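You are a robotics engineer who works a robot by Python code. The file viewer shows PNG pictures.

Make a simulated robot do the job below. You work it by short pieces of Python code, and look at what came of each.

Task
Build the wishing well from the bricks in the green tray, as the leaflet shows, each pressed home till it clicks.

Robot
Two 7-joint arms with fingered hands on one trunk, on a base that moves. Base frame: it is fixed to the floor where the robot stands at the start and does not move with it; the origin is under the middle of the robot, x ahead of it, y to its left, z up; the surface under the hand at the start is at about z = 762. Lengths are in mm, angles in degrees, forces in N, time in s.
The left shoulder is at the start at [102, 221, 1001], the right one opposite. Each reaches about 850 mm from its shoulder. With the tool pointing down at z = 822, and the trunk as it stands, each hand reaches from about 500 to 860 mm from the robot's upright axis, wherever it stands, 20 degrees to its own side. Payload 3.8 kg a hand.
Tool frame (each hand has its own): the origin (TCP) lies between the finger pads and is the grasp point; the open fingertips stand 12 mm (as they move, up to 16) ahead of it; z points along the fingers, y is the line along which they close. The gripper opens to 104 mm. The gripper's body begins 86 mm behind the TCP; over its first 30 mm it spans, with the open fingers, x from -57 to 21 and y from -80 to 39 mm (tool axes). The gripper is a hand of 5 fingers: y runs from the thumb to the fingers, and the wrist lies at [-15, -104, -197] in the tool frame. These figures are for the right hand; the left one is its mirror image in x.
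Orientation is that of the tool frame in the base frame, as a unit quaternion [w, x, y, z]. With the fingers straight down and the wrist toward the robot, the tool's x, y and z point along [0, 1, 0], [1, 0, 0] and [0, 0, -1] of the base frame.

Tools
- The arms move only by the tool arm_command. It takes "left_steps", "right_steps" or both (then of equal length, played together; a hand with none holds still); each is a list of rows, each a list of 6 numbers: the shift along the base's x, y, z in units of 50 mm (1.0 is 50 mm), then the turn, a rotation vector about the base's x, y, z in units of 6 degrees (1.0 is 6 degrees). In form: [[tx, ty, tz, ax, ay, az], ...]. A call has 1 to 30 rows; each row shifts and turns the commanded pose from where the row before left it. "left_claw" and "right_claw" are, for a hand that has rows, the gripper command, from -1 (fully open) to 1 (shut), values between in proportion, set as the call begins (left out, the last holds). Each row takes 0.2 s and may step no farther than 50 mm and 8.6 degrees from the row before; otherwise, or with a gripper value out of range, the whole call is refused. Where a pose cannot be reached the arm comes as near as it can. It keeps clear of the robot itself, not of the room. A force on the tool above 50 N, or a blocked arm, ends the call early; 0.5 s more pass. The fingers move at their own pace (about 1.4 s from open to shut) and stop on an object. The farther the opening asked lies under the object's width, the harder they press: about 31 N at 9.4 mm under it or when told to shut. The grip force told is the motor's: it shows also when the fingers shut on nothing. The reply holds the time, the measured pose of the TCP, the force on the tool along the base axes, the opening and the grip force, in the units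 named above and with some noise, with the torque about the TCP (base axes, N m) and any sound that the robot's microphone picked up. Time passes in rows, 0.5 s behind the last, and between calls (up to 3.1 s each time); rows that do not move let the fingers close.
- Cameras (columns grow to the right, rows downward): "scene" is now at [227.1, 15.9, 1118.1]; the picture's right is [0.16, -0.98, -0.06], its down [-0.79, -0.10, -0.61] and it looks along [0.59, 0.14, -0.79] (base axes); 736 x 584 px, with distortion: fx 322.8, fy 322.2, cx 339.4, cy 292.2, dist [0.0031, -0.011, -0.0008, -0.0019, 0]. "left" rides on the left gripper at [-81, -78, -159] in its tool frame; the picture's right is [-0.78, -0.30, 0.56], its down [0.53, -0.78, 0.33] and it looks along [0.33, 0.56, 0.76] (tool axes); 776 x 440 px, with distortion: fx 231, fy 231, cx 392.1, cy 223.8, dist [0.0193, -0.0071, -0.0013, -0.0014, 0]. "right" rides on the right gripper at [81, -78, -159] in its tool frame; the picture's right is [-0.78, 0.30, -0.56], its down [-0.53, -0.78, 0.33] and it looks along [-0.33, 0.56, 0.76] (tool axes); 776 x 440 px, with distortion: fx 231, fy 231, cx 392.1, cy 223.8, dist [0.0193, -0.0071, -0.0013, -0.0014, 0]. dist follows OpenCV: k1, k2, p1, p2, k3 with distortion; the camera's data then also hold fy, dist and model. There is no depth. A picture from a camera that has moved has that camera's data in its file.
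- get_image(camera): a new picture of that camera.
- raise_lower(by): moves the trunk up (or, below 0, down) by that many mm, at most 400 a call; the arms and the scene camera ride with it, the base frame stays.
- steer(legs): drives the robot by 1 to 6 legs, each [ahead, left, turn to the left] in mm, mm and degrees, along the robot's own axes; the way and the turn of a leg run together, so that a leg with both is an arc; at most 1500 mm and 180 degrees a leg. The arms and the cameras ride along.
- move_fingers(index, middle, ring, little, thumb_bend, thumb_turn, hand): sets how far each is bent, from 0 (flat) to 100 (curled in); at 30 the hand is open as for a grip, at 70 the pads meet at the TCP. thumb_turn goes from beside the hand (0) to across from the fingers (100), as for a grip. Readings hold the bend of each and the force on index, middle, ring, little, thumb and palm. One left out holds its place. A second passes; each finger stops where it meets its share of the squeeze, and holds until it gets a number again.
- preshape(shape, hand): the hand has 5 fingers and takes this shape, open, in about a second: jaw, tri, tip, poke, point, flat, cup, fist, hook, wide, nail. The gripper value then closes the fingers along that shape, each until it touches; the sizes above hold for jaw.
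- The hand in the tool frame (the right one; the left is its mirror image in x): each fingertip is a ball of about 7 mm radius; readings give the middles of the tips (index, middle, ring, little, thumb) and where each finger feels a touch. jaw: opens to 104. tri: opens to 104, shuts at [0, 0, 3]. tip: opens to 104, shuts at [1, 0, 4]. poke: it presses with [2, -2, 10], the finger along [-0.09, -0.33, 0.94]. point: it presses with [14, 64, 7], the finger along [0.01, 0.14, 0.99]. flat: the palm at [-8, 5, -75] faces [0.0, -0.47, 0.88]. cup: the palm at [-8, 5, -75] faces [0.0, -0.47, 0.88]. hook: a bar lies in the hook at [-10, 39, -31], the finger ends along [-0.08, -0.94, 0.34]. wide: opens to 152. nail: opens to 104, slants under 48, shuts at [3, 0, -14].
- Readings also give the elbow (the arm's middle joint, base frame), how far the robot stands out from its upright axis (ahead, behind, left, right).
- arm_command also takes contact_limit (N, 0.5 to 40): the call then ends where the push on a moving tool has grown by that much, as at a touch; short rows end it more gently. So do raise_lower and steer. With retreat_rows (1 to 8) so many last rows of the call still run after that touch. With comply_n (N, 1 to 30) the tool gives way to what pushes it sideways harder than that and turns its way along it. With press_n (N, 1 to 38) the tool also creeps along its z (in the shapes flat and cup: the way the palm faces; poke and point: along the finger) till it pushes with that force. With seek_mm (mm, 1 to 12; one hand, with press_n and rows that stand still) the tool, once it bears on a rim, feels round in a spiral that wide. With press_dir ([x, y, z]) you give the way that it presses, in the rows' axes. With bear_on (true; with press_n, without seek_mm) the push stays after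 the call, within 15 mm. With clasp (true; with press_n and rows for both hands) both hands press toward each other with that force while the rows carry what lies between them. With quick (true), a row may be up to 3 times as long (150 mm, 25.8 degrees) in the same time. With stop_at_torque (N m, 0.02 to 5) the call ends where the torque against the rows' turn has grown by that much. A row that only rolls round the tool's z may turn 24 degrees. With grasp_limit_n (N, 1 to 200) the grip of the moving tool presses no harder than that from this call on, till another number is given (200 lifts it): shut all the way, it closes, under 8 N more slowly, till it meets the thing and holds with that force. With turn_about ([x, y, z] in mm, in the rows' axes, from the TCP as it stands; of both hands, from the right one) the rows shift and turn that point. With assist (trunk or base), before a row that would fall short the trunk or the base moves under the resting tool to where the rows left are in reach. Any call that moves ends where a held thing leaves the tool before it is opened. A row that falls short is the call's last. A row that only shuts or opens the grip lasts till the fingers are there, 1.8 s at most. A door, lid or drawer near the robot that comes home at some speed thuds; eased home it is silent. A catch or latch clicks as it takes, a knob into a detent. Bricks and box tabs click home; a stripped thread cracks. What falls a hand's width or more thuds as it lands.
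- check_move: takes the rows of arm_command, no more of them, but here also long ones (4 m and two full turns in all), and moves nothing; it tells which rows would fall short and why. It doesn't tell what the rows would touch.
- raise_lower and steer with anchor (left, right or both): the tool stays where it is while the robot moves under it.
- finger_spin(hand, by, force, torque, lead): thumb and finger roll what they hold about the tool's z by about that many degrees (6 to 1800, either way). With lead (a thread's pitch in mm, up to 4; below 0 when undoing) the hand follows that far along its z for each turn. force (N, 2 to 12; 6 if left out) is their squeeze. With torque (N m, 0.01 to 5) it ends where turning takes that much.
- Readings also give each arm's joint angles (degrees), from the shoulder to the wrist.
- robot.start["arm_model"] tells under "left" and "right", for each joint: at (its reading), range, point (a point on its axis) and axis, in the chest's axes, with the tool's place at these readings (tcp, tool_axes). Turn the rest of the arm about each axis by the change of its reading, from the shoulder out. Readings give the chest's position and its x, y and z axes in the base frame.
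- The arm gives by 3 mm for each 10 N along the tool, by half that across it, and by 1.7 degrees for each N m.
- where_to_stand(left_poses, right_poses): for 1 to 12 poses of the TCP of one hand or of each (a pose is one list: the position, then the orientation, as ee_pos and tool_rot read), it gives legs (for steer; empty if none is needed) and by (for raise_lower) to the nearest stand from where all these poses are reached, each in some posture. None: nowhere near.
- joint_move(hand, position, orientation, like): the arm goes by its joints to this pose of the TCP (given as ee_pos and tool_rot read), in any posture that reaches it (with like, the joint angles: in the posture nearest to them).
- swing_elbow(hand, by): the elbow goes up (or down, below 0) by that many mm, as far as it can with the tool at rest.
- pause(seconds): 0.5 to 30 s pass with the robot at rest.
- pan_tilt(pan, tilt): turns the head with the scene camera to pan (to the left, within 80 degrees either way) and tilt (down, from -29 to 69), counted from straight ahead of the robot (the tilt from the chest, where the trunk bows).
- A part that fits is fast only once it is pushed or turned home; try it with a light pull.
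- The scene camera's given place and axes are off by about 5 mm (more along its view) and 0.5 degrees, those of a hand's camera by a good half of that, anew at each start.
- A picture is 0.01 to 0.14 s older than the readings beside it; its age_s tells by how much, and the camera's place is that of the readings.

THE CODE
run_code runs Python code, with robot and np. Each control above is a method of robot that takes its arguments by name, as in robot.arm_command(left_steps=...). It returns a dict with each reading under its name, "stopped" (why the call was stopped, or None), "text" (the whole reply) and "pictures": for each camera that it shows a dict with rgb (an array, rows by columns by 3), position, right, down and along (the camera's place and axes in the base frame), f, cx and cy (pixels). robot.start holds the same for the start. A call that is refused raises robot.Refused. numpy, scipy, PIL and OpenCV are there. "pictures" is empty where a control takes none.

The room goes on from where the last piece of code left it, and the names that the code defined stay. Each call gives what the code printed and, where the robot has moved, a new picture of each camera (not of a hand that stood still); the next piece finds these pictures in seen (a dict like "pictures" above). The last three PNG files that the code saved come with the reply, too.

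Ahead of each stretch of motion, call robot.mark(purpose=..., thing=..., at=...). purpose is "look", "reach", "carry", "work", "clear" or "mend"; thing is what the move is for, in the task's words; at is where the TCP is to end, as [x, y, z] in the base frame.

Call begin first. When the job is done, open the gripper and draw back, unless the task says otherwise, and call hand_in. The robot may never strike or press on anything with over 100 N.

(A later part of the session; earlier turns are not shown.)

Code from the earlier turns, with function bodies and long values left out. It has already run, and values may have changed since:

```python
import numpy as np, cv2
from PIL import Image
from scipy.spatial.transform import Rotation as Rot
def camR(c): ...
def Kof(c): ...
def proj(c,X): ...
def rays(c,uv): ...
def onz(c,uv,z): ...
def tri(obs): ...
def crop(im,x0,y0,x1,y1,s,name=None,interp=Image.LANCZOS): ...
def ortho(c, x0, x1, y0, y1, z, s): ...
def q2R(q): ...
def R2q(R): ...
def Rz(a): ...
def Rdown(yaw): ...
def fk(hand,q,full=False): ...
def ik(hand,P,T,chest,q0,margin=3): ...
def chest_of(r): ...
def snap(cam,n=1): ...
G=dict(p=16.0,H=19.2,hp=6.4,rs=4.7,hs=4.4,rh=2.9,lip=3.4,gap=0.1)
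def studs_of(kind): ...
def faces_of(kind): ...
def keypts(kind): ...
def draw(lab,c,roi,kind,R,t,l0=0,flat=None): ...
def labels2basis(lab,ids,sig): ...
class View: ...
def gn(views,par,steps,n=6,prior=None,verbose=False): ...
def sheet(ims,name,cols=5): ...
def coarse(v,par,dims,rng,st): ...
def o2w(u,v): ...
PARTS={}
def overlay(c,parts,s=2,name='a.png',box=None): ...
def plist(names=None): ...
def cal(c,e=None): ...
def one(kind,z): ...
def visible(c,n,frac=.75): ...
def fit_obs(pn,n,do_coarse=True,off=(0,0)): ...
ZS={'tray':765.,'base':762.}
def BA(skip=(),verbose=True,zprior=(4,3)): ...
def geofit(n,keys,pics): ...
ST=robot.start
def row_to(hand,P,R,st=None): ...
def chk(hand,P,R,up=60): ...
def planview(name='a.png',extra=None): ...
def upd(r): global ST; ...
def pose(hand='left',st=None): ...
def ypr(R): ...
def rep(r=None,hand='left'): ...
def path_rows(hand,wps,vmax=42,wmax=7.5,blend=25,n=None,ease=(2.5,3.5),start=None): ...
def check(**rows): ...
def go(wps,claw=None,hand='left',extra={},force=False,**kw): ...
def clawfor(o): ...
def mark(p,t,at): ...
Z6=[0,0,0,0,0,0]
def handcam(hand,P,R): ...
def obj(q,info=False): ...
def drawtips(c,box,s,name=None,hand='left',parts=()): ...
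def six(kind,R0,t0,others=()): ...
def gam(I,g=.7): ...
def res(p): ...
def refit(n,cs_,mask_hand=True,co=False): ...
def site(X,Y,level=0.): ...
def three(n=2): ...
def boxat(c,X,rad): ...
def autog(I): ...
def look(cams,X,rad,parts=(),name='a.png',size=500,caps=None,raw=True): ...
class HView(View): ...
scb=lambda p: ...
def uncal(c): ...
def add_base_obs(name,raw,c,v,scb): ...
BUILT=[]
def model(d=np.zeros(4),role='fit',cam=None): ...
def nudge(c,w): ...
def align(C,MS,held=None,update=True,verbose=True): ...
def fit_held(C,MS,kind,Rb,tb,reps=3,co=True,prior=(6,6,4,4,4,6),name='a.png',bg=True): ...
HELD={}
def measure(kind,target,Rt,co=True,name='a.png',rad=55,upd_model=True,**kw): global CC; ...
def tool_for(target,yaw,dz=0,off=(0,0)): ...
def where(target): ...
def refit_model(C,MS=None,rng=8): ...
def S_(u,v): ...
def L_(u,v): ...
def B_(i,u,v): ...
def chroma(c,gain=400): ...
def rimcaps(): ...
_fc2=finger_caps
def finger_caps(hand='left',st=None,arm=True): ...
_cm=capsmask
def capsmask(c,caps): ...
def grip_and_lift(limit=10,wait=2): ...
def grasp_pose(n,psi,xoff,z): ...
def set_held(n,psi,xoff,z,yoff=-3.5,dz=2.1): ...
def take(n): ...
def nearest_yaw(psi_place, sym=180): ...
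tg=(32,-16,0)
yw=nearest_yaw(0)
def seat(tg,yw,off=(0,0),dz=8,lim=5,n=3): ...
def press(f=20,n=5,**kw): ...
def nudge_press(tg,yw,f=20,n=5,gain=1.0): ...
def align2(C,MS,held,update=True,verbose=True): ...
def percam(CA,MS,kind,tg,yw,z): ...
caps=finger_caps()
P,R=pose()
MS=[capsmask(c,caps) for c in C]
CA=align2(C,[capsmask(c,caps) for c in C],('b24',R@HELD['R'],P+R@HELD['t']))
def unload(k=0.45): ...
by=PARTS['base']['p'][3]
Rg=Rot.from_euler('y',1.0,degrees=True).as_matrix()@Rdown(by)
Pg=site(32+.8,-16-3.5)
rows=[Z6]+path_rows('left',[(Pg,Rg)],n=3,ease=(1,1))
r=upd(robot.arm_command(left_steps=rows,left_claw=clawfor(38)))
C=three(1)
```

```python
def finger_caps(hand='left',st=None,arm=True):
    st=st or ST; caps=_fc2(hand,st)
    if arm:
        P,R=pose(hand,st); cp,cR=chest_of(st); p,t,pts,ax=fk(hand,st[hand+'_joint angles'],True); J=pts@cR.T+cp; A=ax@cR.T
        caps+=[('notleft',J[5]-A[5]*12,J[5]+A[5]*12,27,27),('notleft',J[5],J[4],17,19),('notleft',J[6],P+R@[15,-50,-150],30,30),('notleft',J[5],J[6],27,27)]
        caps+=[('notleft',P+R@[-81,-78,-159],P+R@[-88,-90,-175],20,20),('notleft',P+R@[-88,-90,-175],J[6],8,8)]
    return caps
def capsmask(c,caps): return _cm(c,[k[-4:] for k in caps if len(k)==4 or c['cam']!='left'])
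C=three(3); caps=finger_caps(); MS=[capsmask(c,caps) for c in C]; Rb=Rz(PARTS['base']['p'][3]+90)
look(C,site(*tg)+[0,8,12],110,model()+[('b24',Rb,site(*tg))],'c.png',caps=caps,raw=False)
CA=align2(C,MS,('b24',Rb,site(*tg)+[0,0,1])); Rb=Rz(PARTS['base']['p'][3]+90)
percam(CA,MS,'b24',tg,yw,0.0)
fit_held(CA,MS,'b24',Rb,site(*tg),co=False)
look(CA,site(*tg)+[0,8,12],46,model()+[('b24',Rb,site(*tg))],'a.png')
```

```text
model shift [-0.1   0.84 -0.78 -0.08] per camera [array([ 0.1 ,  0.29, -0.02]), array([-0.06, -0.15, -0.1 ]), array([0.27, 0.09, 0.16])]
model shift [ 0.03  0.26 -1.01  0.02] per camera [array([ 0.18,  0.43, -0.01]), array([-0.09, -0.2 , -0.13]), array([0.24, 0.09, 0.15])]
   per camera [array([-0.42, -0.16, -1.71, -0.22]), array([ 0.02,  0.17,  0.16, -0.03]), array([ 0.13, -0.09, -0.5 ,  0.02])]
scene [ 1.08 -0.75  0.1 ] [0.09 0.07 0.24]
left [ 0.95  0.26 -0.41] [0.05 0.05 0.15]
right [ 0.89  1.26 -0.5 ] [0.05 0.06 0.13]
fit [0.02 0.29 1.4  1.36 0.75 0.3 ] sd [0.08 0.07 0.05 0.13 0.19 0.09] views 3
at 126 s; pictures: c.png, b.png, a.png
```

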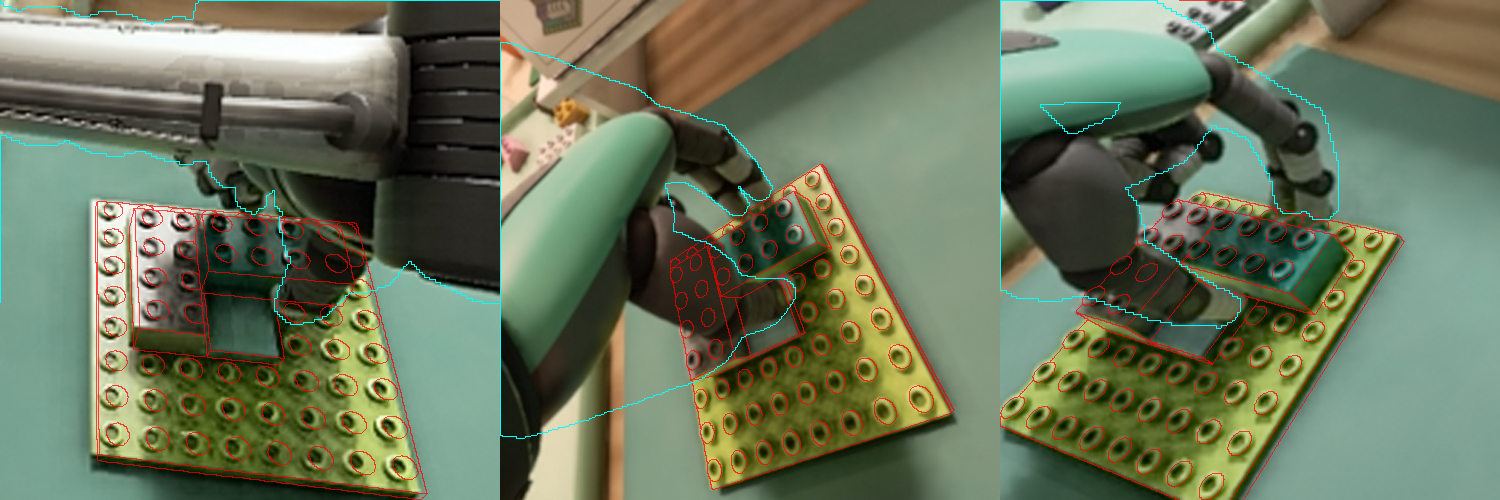

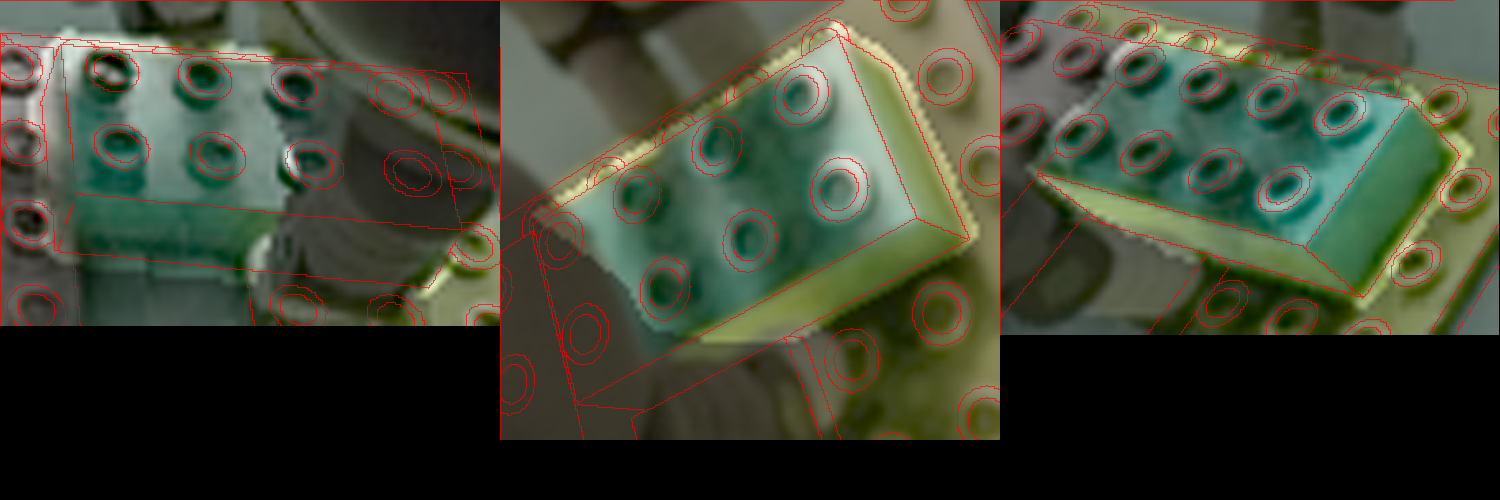

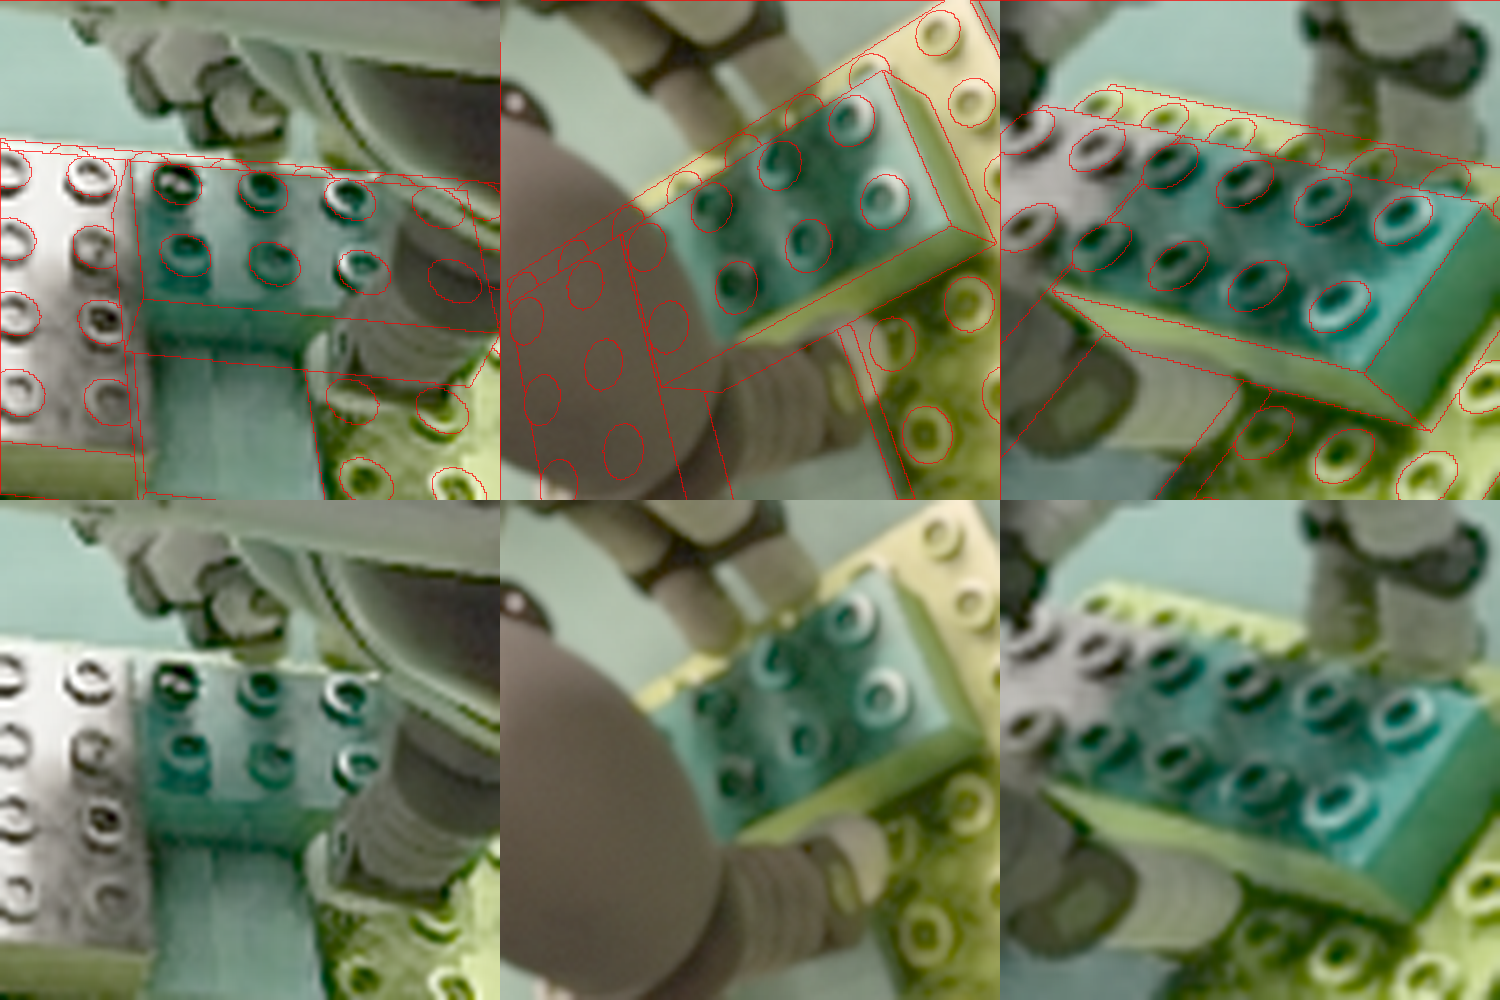

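```python
Pg=site(32+.8,-12.5); Pg[2]=790.8
r=go([(Pg,None)],n=2,ease=(1,1))
r=upd(robot.arm_command(left_steps=[Z6]*3,left_claw=1,grasp_limit_n=20)); rep(r); print(r['left_fingertips'])
mark('work','teal 2x4 brick',pose()[0]-[0,0,3])
r=press(26,4); print(r['left_fingertips'])
```

```text
t=127.0 stopped=None P=[ 465.3 -104.3  789.6] yaw,tilt=[-0.32  0.    1.13] F=[-0.7, 0.8, 0.3] T=[0.01, -0.04, 0.02] open=38.9 grip=0.0 ff=[0.0, 0.1, 0.0, 0.1, 0.0, 0.0]
   > left joints allow a turn about the tool's z of: [240.0, -100.0]
t=128.7 stopped=None P=[ 465.3 -103.6  790.6] yaw,tilt=[-0.32  0.    1.13] F=[0.0, -0.6, 0.4] T=[0.0, -0.01, -0.02] open=27.4 grip=20.0 ff=[8.4, 9.2, 0.0, 0.1, 17.7, 0.1]
   > left_mean force: [0.21, 0.16, -0.02]
   > left_touch: [[-8.4, 16.2, 3.2], [9.0, 15.7, 4.5], -, -, [0.2, -16.2, 1.5]]
   > right_mean force: [-0.15, -0.04, -0.04]
   > left joints allow a turn about the tool's z of: [240.0, -100.0]
[[-7.6, 19.8, 3.0], [9.5, 20.1, 3.7], [25.0, -7.3, -63.8], [35.6, -7.9, -68.5], [0.1, -20.9, 2.1]]
t=129.7 stopped=None P=[ 465.9 -106.   787.6] yaw,tilt=[-0.32 -0.32  0.49] F=[-1.2, 3.4, 24.7] T=[0.01, 0.08, 0.02] open=28.8 grip=20.0 ff=[9.9, 10.6, 0.1, 0.0, 22.1, 0.1]
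   > left_mean force: [-0.98, 2.06, 14.16]
   > left_touch: [[-7.2, 14.9, 2.8], [10.2, 15.0, 3.1], -, -, [-0.3, -17.5, 2.4]]
   > right_mean force: [-0.13, 0.01, 0.24]
   > left joints allow a turn about the tool's z of: [240.0, -100.0]
   > heard: click
[[-7.5, 19.3, 2.9], [10.5, 19.3, 3.4], [24.4, -4.8, -65.7], [37.2, -6.1, -70.5], [0.1, -20.9, 2.1]]
at 130 s; pictures: scene, left
```

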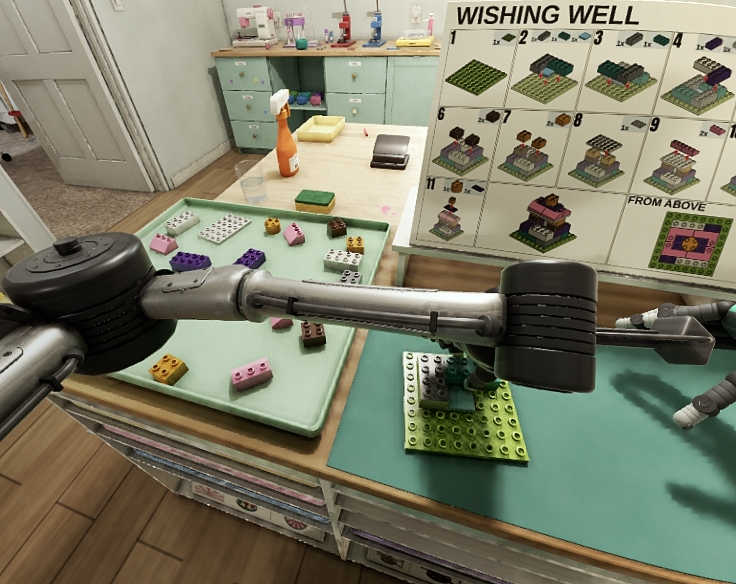

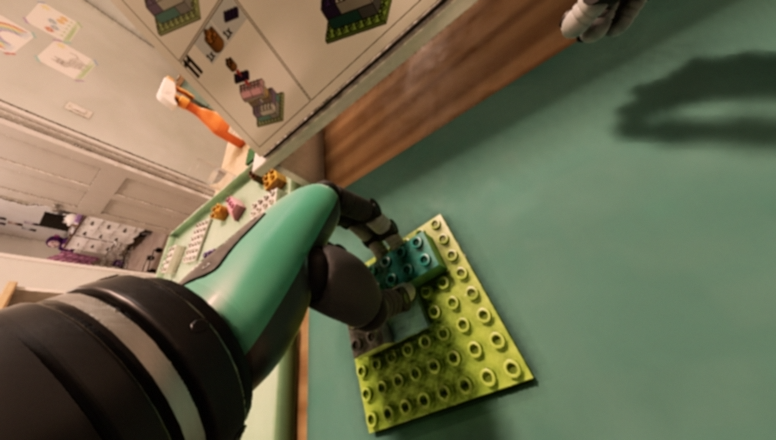

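```python
def leave_to(wps,claw,open_to=None,rise=32,word='brick',blend=20,purpose=None):
    # unload, open, rise, and go on through wps
    P,R=pose(); mark('clear',word,P+[0,0,rise+10]); unload(0.47); P,R=pose()
    up=[[0,0,.02,0,0,0],[0,0,.02,0,0,0],[0,0,.08,0,0,0],[0,0,.2,0,0,0]]
    r=upd(robot.arm_command(left_steps=up+[[0,0,max(.2,(rise-16)/50),0,0,0]],left_claw=clawfor(open_to))); rep(r)
    if purpose: mark(*purpose)
    return go(wps,claw=claw,blend=blend)
g=PARTS['teal2']['p']; psi=g[3]
Pg,Rg=grasp_pose('teal2',psi,0,783.0); Pg-=Rg[:,1]*1.0
BUILT.append(('B','b24',32,-16,0,90)); take('teal1')
r=leave_to([(pose()[0]+[10,50,60],Rdown(-8)),(Pg+[0,0,40],Rg)],clawfor(74),open_to=44,word='teal 2x4 brick',purpose=('reach','teal 2x4 brick',Pg)); print(r['left_fingertips'])
C=three(1); raw=[uncal(c) for c in C]; par,ims=refit('teal2',raw[:2])
caps=finger_caps(); MS=[capsmask(c,caps) for c in C]
CA=align2([C[0],C[2]],[MS[0],MS[2]],None); print(PARTS['base']['p'])
look(CA,site(0,0),70,model(cam=C[0]),'a.png')
look(C[:2],g[:3]+[10,-10,20],80,plist(['teal2','purple1']),'b.png',raw=False,caps=caps)
```

```text
t=130.4 stopped=None P=[ 465.6 -104.2  787.8] yaw,tilt=[-0.16  0.    0.97] F=[-0.4, 3.1, 4.8] T=[-0.02, -0.02, 0.03] open=28.4 grip=20.0 ff=[8.9, 9.6, 0.1, 0.1, 18.6, 0.0]
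   > left_touch: [[-7.5, 15.7, 2.4], [9.0, 15.2, 2.9], -, -, [0.4, -17.2, 1.8]]
   > left joints allow a turn about the tool's z of: [240.0, -100.0]
t=131.9 stopped=None P=[ 464.6 -105.7  817.5] yaw,tilt=[-0.24 -0.08  1.21] F=[-0.3, -0.1, 0.0] T=[-0.01, -0.02, 0.01] open=44.8 grip=0.0 ff=[0.0, 0.1, 0.0, 0.1, 0.1, 0.1]
   > left joints allow a turn about the tool's z of: [230.0, -100.0]
t=134.9 stopped=None P=[578.9 305.8 824.4] yaw,tilt=[-36.77  -0.1   -0.05] F=[-0.2, 0.3, 0.1] T=[0.0, -0.02, -0.03] open=71.0 grip=0.0 ff=[0.1, 0.0, 0.0, 0.0, 0.1, 0.1]
   > left joints allow a turn about the tool's z of: [150.0, -190.0]
[[-8.9, 43.9, 4.3], [8.5, 44.9, 4.0], [25.2, -7.2, -56.1], [36.2, -8.1, -62.1], [0.3, -45.4, 2.8]]
teal2 was [576.61 303.74 -36.65] now [577.97 308.   -42.01] [0.04 0.04 0.09]
model shift [-0.34 -0.02 -1.77  0.43] per camera [array([0.03, 0.04, 0.01]), array([ 0.08, -0.09, -0.08])]
   per camera [array([-0.02,  0.05, -3.27,  0.03]), array([ 0.13,  0.58, -2.27,  0.23])]
[433.34 -92.38 763.32  -0.08]
at 135 s; pictures: scene, left, a.png, b.png
```

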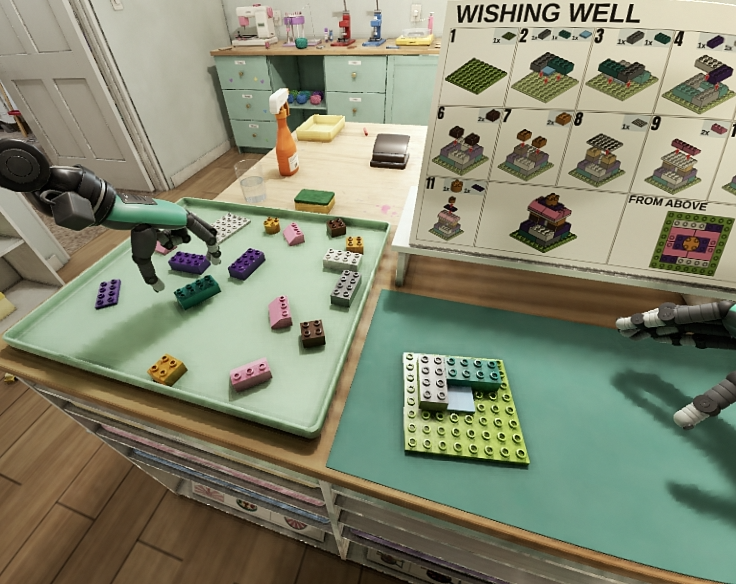

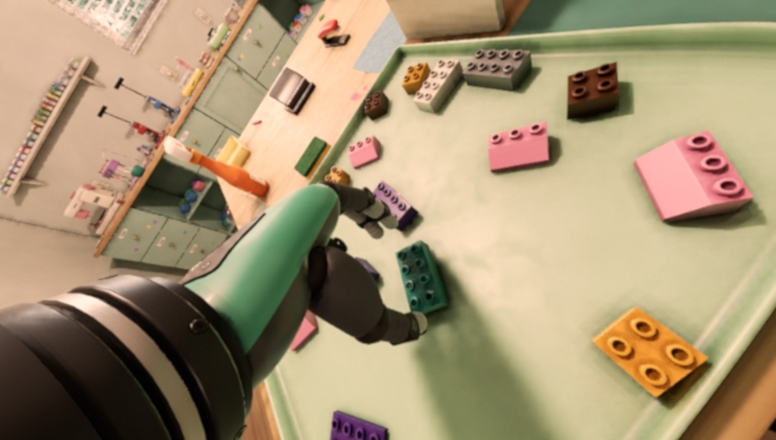

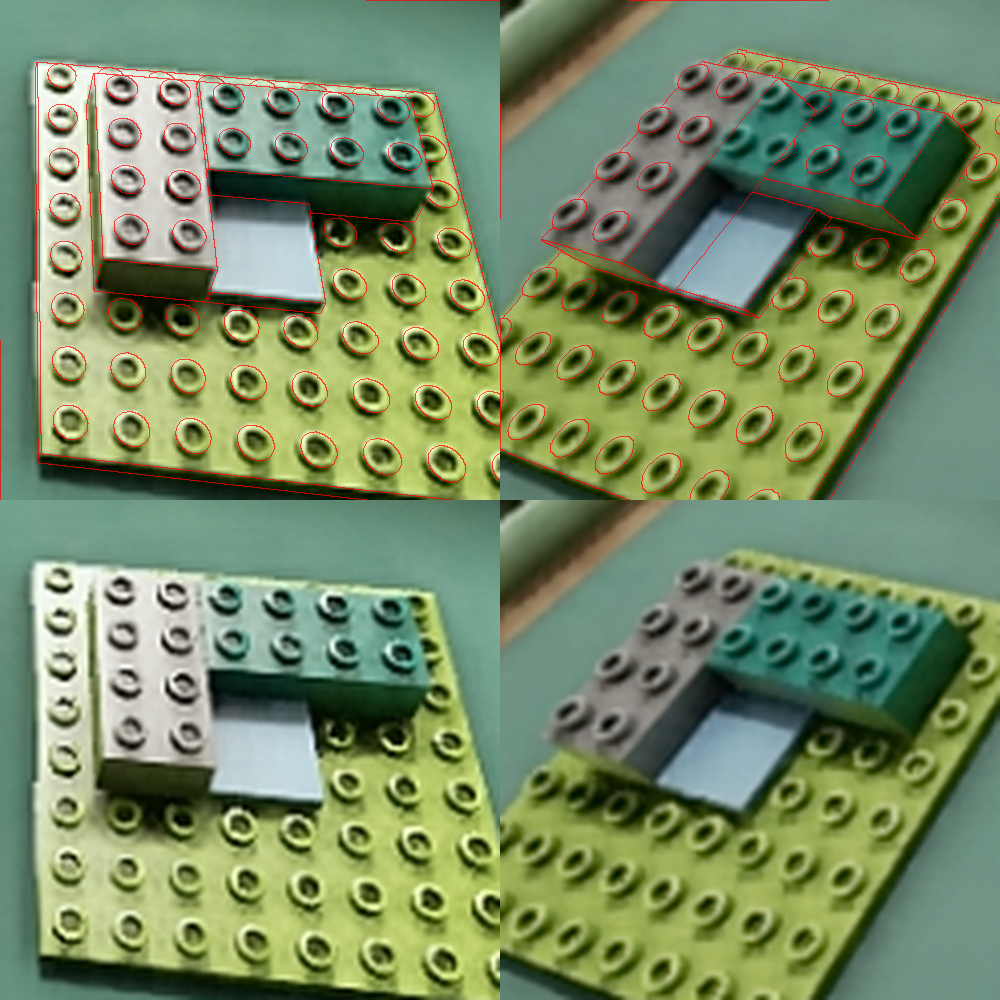

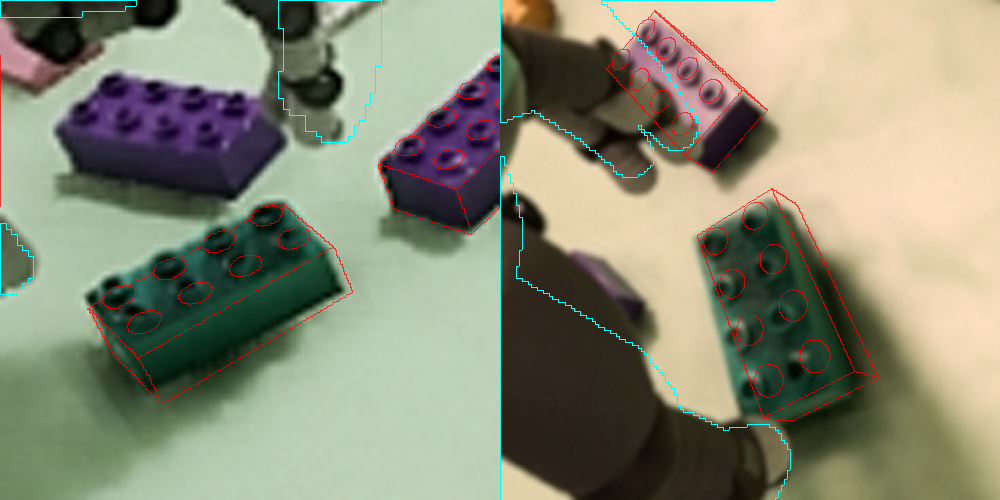

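```python
def refit_all(C,names=None,tol=1.2):
    raw=[uncal(c) for c in C]; caps=finger_caps(); out=[]
    for n in (names or [k for k in PARTS if k!='base']):
        P=PARTS[n]; par=P['p'][[0,1,3]].copy(); sc_=one(P['kind'],P['p'][2]); MS=[capsmask(c,caps) for c in C]
        for k in range(3):
            vs=[View(c,sc_,par,mask=m) for c,m in zip(C,MS)]; vs=[v for v in vs if v.ok and (v.m&(v.fm>.5)).sum()>.6*(v.fm>.5).sum()]
            if not vs: break
            old=par; par,sd=gn(vs,par,[.4,.4,1],n=5)
            if np.abs(par-old).max()<.5: break
        if not vs: print(n,'hidden'); continue
        d=par-P['p'][[0,1,3]]; print(n,par,'moved',d,len(vs))
        if np.abs(d).max()>tol or (names and len(vs)>1): P['p'][[0,1,3]]=par
refit_all(C[:2],['teal2','purple1','purple2','p24','slope3','slope4','brown2','orange2'])
look(C[:2],PARTS['teal2']['p'][:3]+[10,-10,20],80,plist(['teal2','purple1','purple2']),'b.png',raw=False)
Gs=dict(G)
def scH(p,c):
    G['H']=p[4]; G['hs']=p[5]; return model(p[:4],'fit',c)
par=np.array([0,0,0,0,18.6,4.4])
vs=[HView(c,(lambda p,c=c:scH(p,c)),par,mask=m,margin=2) for c,m in zip([C[0],C[2]],[MS[0],MS[2]])]
par,sd=gn(vs,par,[.4,.4,.4,.3,.4,.3],n=6); G.update(Gs); print(par,sd)
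```

```text
teal2 [577.93 308.14 -42.34] moved [ 1.32  4.39 -5.7 ] 2
purple1 [655.79 249.59 -20.04] moved [-1.09  0.88 -1.35] 2
purple2 [651.39 356.73  81.08] moved [-0.32  0.07  0.43] 1
p24 [567.54 466.19  29.09] moved [-0.49  0.23 -0.02] 2
slope3 [ 546.38  160.35 -158.09] moved [-0.37  1.75  0.51] 2
slope4 [440.78 169.84 122.64] moved [-0.17  1.25  0.8 ] 2
brown2 [510.2  103.39  18.75] moved [-0.32  3.48  0.73] 2
orange2 [431.24 280.56 -20.86] moved [ 0.25  2.07 -0.21] 2
[ 0.13 -0.15 -1.91  0.15 19.75  3.31] [0.01 0.01 0.02 0.01 0.02 0.02]
at 135 s; pictures: b.png
```

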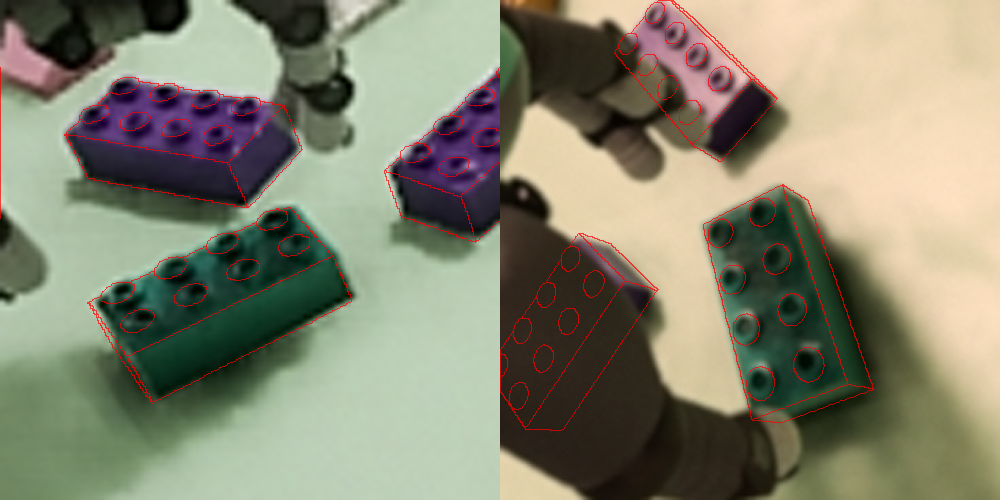

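```python
for n,v in dict(brown2=(510.5,99.7,18),slope3=(546.7,158.6,-158.6),slope4=(440.95,168.6,122),orange2=(430.8,278.5,-20.65),purple1=(656.6,248.7,-19)).items(): PARTS[n]['p'][[0,1,3]]=v
G.update(H=19.2,hs=3.8,hp=6.3); PARTS['base']['p'][2]=762.3
def close_lift(limit=14,slow=1.2,nslow=3):
    rows=[[0,0,slow/50,0,0,0]]*nslow+[[0,0,.05,0,0,0],[0,0,.12,0,0,0],[0,0,.22,0,0,0]]
    r=upd(robot.arm_command(left_steps=rows,left_claw=1,grasp_limit_n=limit)); rep(r); print(r['left_fingertips']); return r
g=PARTS['teal2']['p']; psi=g[3]
Pg,Rg=grasp_pose('teal2',psi,0,783.0); Pg-=Rg[:,1]*1.0
set_held('teal2',psi,0,783.0,yoff=-1,dz=2); HELD['word']='teal 2x4 brick'
r=go([(Pg+[0,0,16],Rg),(Pg,Rg)],n=6,blend=8,extra=dict(contact_limit=6) if False else {})
tg=(-32,16,0); yw=nearest_yaw(-90); print(yw)
mark('carry','teal 2x4 brick',tool_for(tg,yw)[0])
r=close_lift()
```

```text
t=136.6 stopped=None P=[575.1 307.6 782.6] yaw,tilt=[-42.46   0.26  -0.01] F=[-0.1, -0.4, 1.7] T=[-0.02, 0.02, 0.0] open=71.0 grip=0.0 ff=[0.1, 0.0, 0.0, 0.1, 0.0, 0.0]
   > left joints allow a turn about the tool's z of: [150.0, -190.0]
-90.0
t=138.3 stopped=None P=[573.5 307.5 804.2] yaw,tilt=[-42.46   0.41  -0.07] F=[0.2, -0.7, -0.8] T=[0.01, -0.01, -0.01] open=44.5 grip=0.1 ff=[0.0, 0.1, 0.1, 0.1, 0.0, 0.0]
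   > left joints allow a turn about the tool's z of: [150.0, -190.0]
[[-8.8, 24.8, 4.4], [8.8, 24.0, 3.4], [25.7, -7.3, -54.6], [36.2, -8.1, -62.1], [-0.2, -36.4, 3.5]]
at 138 s; pictures: scene, left
```

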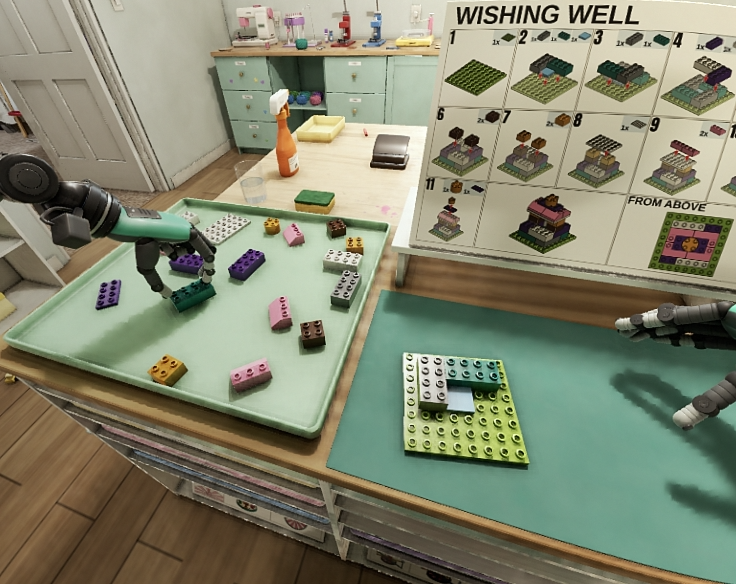

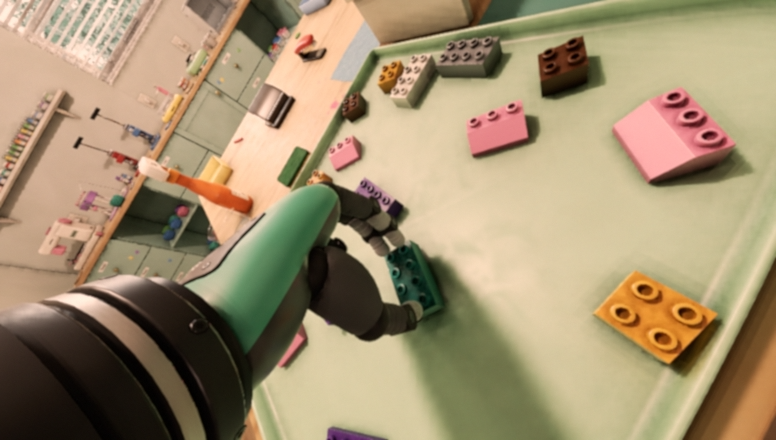

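```python
import inspect
C=three(2)
refit_all(C)
rep({'text':''})
look(C[:2],PARTS['teal2']['p'][:3]+[0,0,15],75,plist(),name='a.png',size=600)
Image.fromarray(np.clip(C[0]['rgb'],0,255).astype(np.uint8)).resize((1472,1168),Image.LANCZOS).save('b.png')
print({k:(v['kind'],v['p']) for k,v in PARTS.items()}); print(HELD, ZS)
print(ST['left_fingertips'],ST['left_finger bends'] if 'left_finger bends' in ST else list(ST))
```

```text
white1 [781.09 429.85 -23.8 ] moved [-1.39 -8.56  0.4 ] 1
p46 [777.35 343.17 -23.72] moved [-0.68 -0.21 -0.11] 2
round [781.7  238.97 -10.67] moved [-0.25  0.23  1.61] 2
slope1 [ 756.18  187.26 -149.16] moved [ 0.69 -0.42  0.02] 3
brown1 [783.38 104.8   28.52] moved [0.03 0.12 0.69] 3
orange1 [724.23  61.63   6.86] moved [-0.29  0.26 -0.43] 3
white2 [678.01  78.56  78.85] moved [-0.11  0.28  0.14] 3
grey1 [608.03  62.98 -12.98] moved [0.02 0.08 0.06] 3
purple1 [656.24 248.35 -17.97] moved [-0.36 -0.35  1.03] 2
purple2 [652.09 352.27  79.99] moved [ 0.38 -4.38 -0.66] 2
slope2 [ 703.94  435.35 -112.56] moved [-0.91 -7.07  0.41] 1
p24 [567.53 466.01  29.15] moved [-0.01 -0.18  0.06] 3
teal2 [574.83 313.48 -40.69] moved [-3.1   5.34  1.65] 3
slope3 [ 546.92  158.61 -158.23] moved [0.22 0.01 0.37] 3
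brown2 [510.72 100.33  18.95] moved [0.22 0.63 0.95] 3
slope4 [441.   168.84 121.85] moved [ 0.05  0.24 -0.15] 3
orange2 [431.18 279.19 -20.63] moved [0.38 0.69 0.02] 3
t=138.3 stopped=None P=[573.5 307.5 804.2] yaw,tilt=[-42.46   0.41  -0.07] F=[0.2, -0.7, -0.8] T=[0.01, -0.01, -0.01] open=44.5 grip=0.1 ff=[0.0, 0.1, 0.1, 0.1, 0.0, 0.0]
   > 
{'white1': ('b24', array([781.09, 429.85, 767.32, -23.8 ])), 'p46': ('p46', array([778.02, 343.38, 767.32, -23.61])), 'round': ('round', array([781.7 , 238.97, 767.32, -10.67])), 'slope1': ('slope', array([ 755.49,  187.68,  767.32, -149.18])), 'brown1': ('b22', array([783.35, 104.69, 767.32,  27.82])), 'orange1': ('b22', array([724.53,  61.37, 767.32,   7.29])), 'white2': ('b24', array([678.13,  78.28, 767.32,  78.71])), 'grey1': ('b24', array([608.02,  62.89, 767.32, -13.05])), 'purple1': ('b24', array([656.6 , 248.7 , 767.32, -19.  ])), 'purple2': ('b24', array([652.09, 352.27, 767.32,  79.99])), 'slope2': ('slope', array([ 703.94,  435.35,  767.32, -112.56])), 'p24': ('p24', array([567.54, 466.19, 767.32,  29.09])), 'teal2': ('b24', array([574.83, 313.48, 767.32, -40.69])), 'slope3': ('slope', array([ 546.7 ,  158.6 ,  767.32, -158.6 ])), 'brown2': ('b22', array([510.5 ,  99.7 , 767.32,  18.  ])), 'slope4': ('slope', array([440.95, 168.6 , 767.32, 122.  ])), 'orange2': ('b22', array([430.8 , 278.5 , 767.32, -20.65])), 'base': ('base', array([433.34, -92.38, 762.3 ,  -0.08]))}
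{'R': array([[-0.,  1.,  0.],
       [ 1., -0.,  0.],
       [ 0.,  0., -1.]]), 't': array([ 0.  , -1.  , 17.68]), 'kind': 'b24', 'name': 'teal2', 'word': 'teal 2x4 brick'} {'tray': np.float64(767.3159155268901), 'base': np.float64(763.3162931413972)}
[[-8.8, 24.8, 4.4], [8.8, 24.0, 3.4], [25.7, -7.3, -54.6], [36.2, -8.1, -62.1], [-0.2, -36.4, 3.5]] ['stopped', 'text', 'time_s', 'left_ee_pos', 'left_tool_rot', 'left_ft_force', 'left_wrist_torque', 'left_opening', 'left_grip_force', 'left_shape', 'left_bend', 'left_finger forces', 'left_fingertips', 'left_joint angles', 'left_elbow', 'right_ee_pos', 'right_tool_rot', 'right_ft_force', 'right_wrist_torque', 'right_opening', 'right_grip_force', 'right_shape', 'right_bend', 'right_finger forces', 'right_fingertips', 'right_joint angles', 'right_elbow', 'trunk travel left (down, up)', 'robot x, y, heading', 'stands out', 'chest position', 'chest axes', 'head pan, tilt', 'pictures', 'arm_model', "left joints allow a turn about the tool's z of", "right joints allow a turn about the tool's z of", 'left_mean force', 'right_mean force', 'left_touch', 'stopped in row 5 (left hand)', 'stopped in row 4 (left hand)', 'heard', 'stopped in row 6 (left hand)', 'stopped in row 7 (left hand)', 'the left tool went since the first touch']
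at 140 s; pictures: a.png, b.png
```

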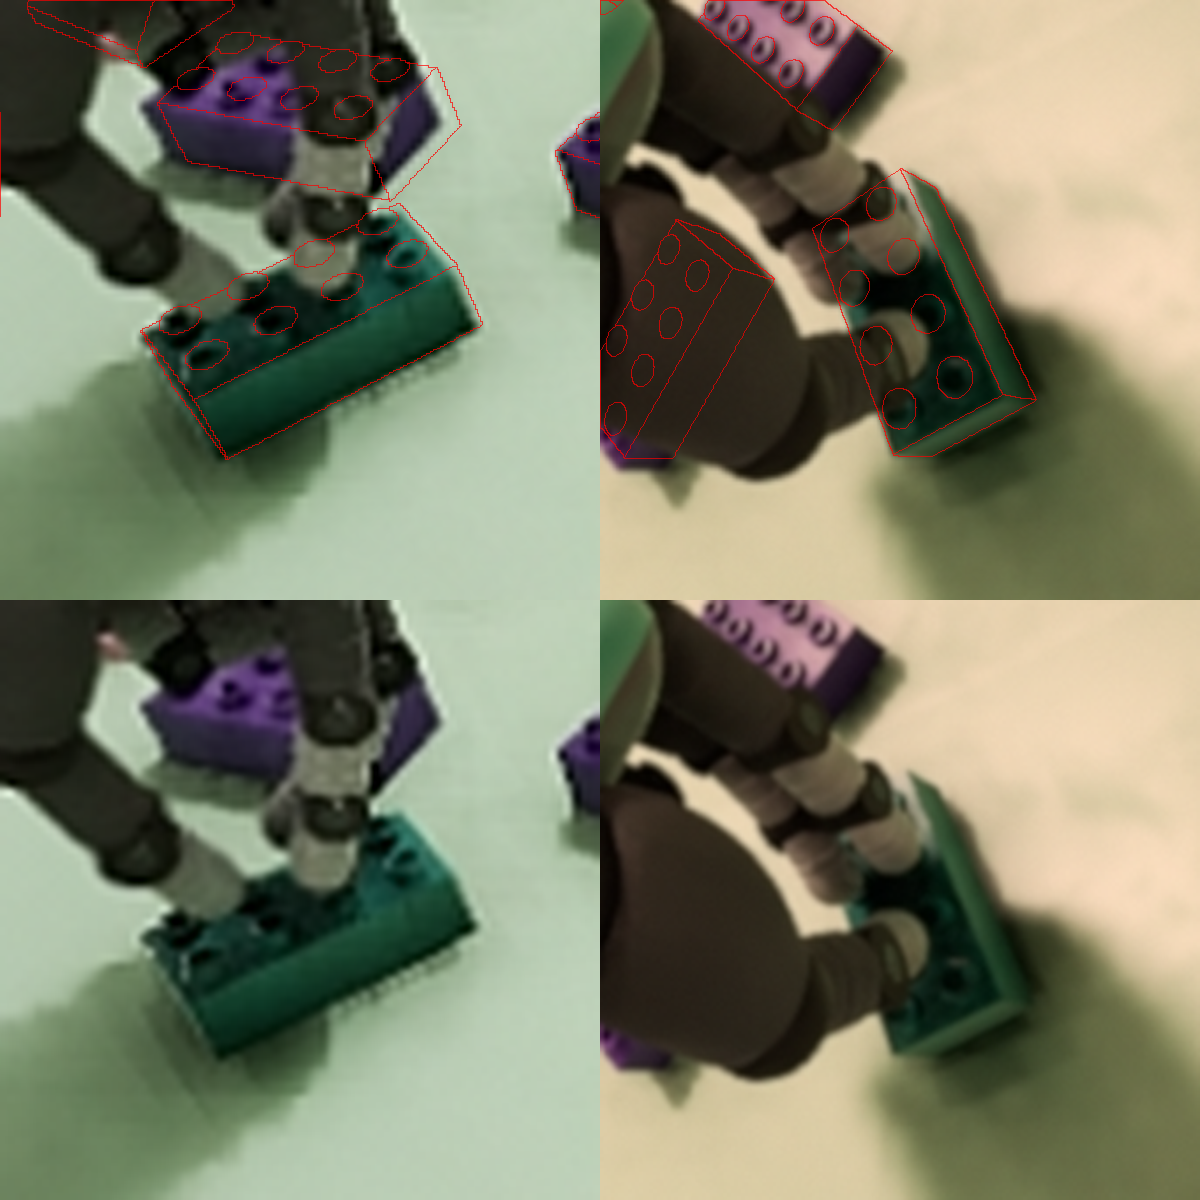

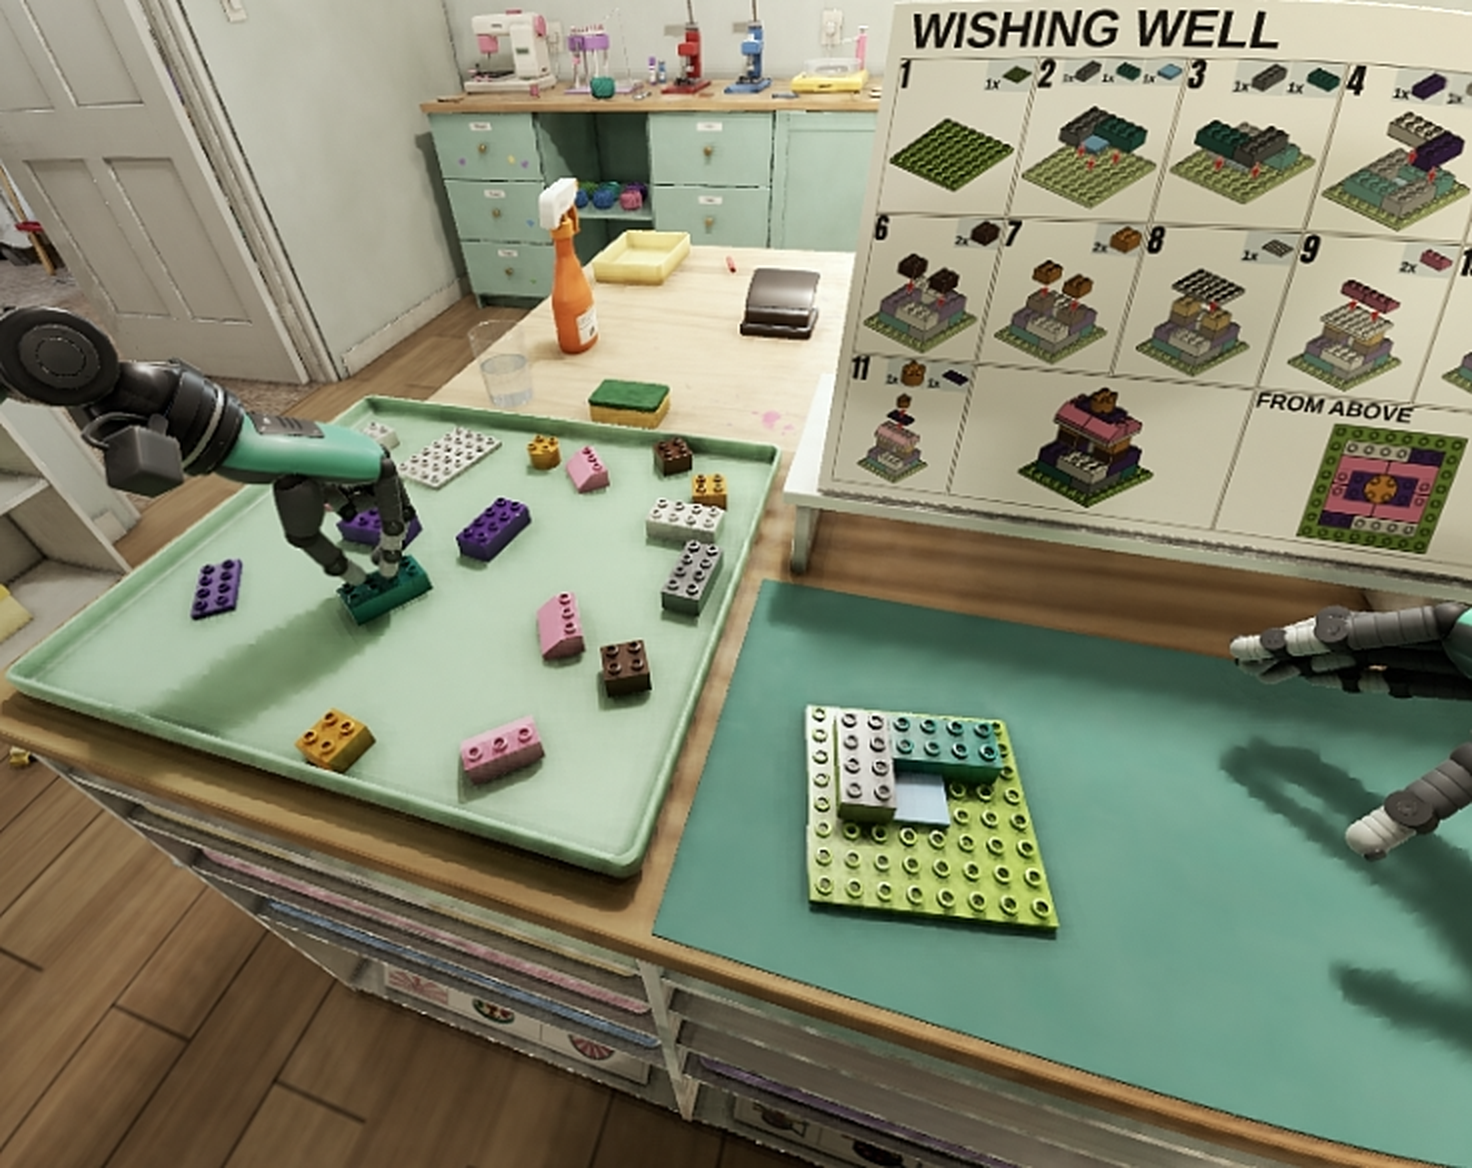

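```python
PARTS['white1']['p'][[0,1,3]]=[782.48,438.41,-24.2]; PARTS['purple2']['p'][[0,1,3]]=[651.71,356.65,80.65]; PARTS['slope2']['p'][[0,1,3]]=[704.85,442.42,-112.97]
psi=-40.7
Pg,Rg=grasp_pose('teal2',psi,0,781.5)
mark('mend','teal 2x4 brick',Pg)
P,R=pose()
rows=path_rows('left',[(np.r_[Pg[:2],804.5],Rg)],n=5,ease=(1.2,1.2))+path_rows('left',[(Pg,Rg)],n=4,ease=(1.3,1.8),start=(np.r_[Pg[:2],804.5],Rg))
r=upd(robot.arm_command(left_steps=rows,left_claw=clawfor(77),grasp_limit_n=200)); rep(r); print(ST['left_fingertips'])
C=three(1); look(C[:2],PARTS['teal2']['p'][:3]+[0,0,15],70,plist(['teal2']),name='a.png',size=600,raw=False)
```

```text
t=142.6 stopped=None P=[576.3 314.1 782.2] yaw,tilt=[-40.97  -0.16  -0.2 ] F=[-0.4, 0.5, 0.6] T=[0.01, 0.04, 0.0] open=77.7 grip=0.0 ff=[0.0, 0.1, 0.0, 0.0, 0.0, 0.0]
   > left joints allow a turn about the tool's z of: [150.0, -190.0]
[[-8.7, 45.5, 3.8], [9.3, 45.8, 4.0], [25.7, -7.3, -54.6], [36.2, -8.1, -62.1], [-0.1, -46.1, 2.6]]
at 143 s; pictures: scene, left, a.png
```

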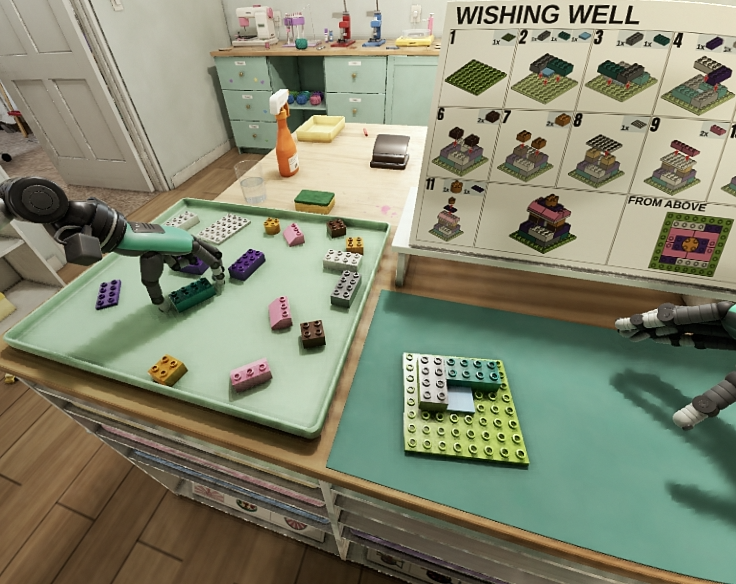

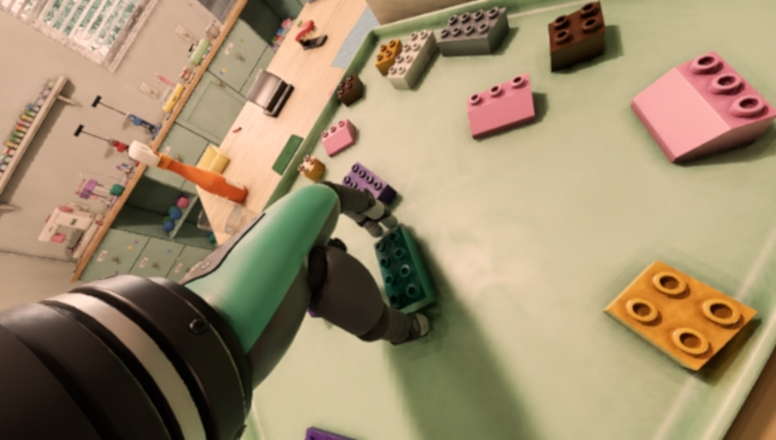

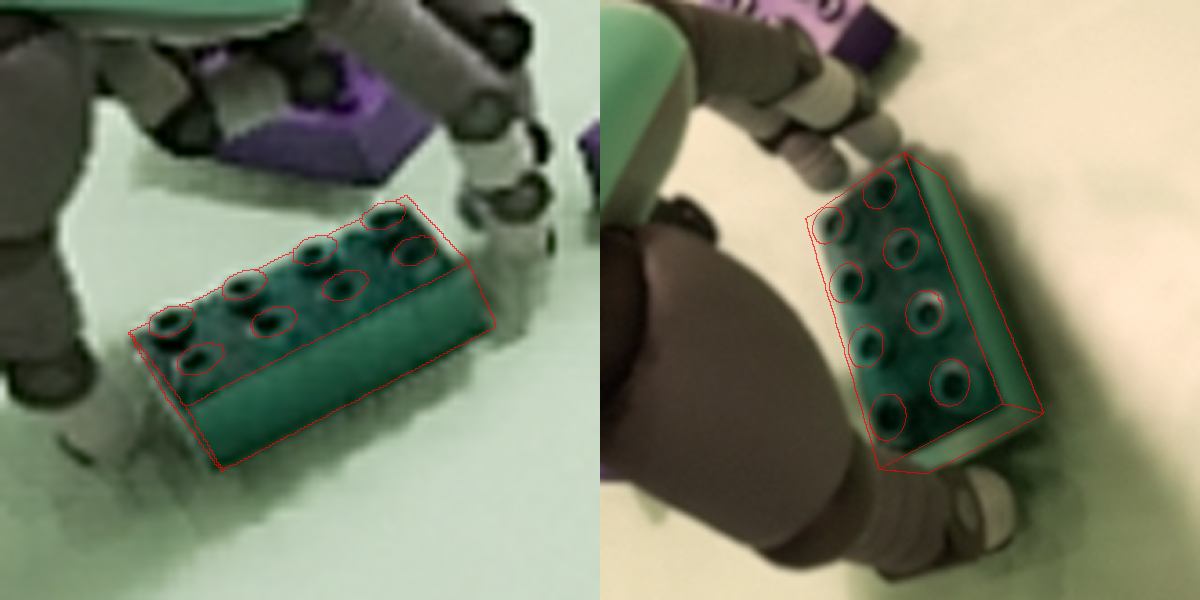

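```python
refit_all(C,['teal2'])
r=grip_and_lift(limit=10); print(ST['left_fingertips'], ST.get('left_touch'))
C=three(1); look(C[:2],PARTS['teal2']['p'][:3]+[0,0,15],70,plist(['teal2']),name='a.png',size=600,raw=False)
```

```text
teal2 [572.71 312.91 -43.35] moved [-2.11 -0.56 -2.66] 3
t=143.9 stopped=None P=[576.8 313.5 785. ] yaw,tilt=[-40.97  -0.22  -0.35] F=[1.5, -0.9, 3.7] T=[-0.03, 0.0, -0.01] open=56.5 grip=0.0 ff=[0.1, 0.2, 0.0, 0.1, 0.5, 0.1]
   > left_mean force: [0.28, -0.34, 0.83]
   > left_touch: [-, -, -, -, [0.4, -33.8, 2.7]]
   > right_mean force: [-0.12, -0.01, -0.09]
   > left joints allow a turn about the tool's z of: [150.0, -190.0]
[[-9.4, 33.9, 3.5], [9.7, 32.5, 4.0], [25.7, -7.3, -54.6], [37.0, -8.3, -61.6], [-0.6, -37.6, 2.0]] [None, None, None, None, [0.4, -33.8, 2.7]]
at 144 s; pictures: scene, left, a.png
```

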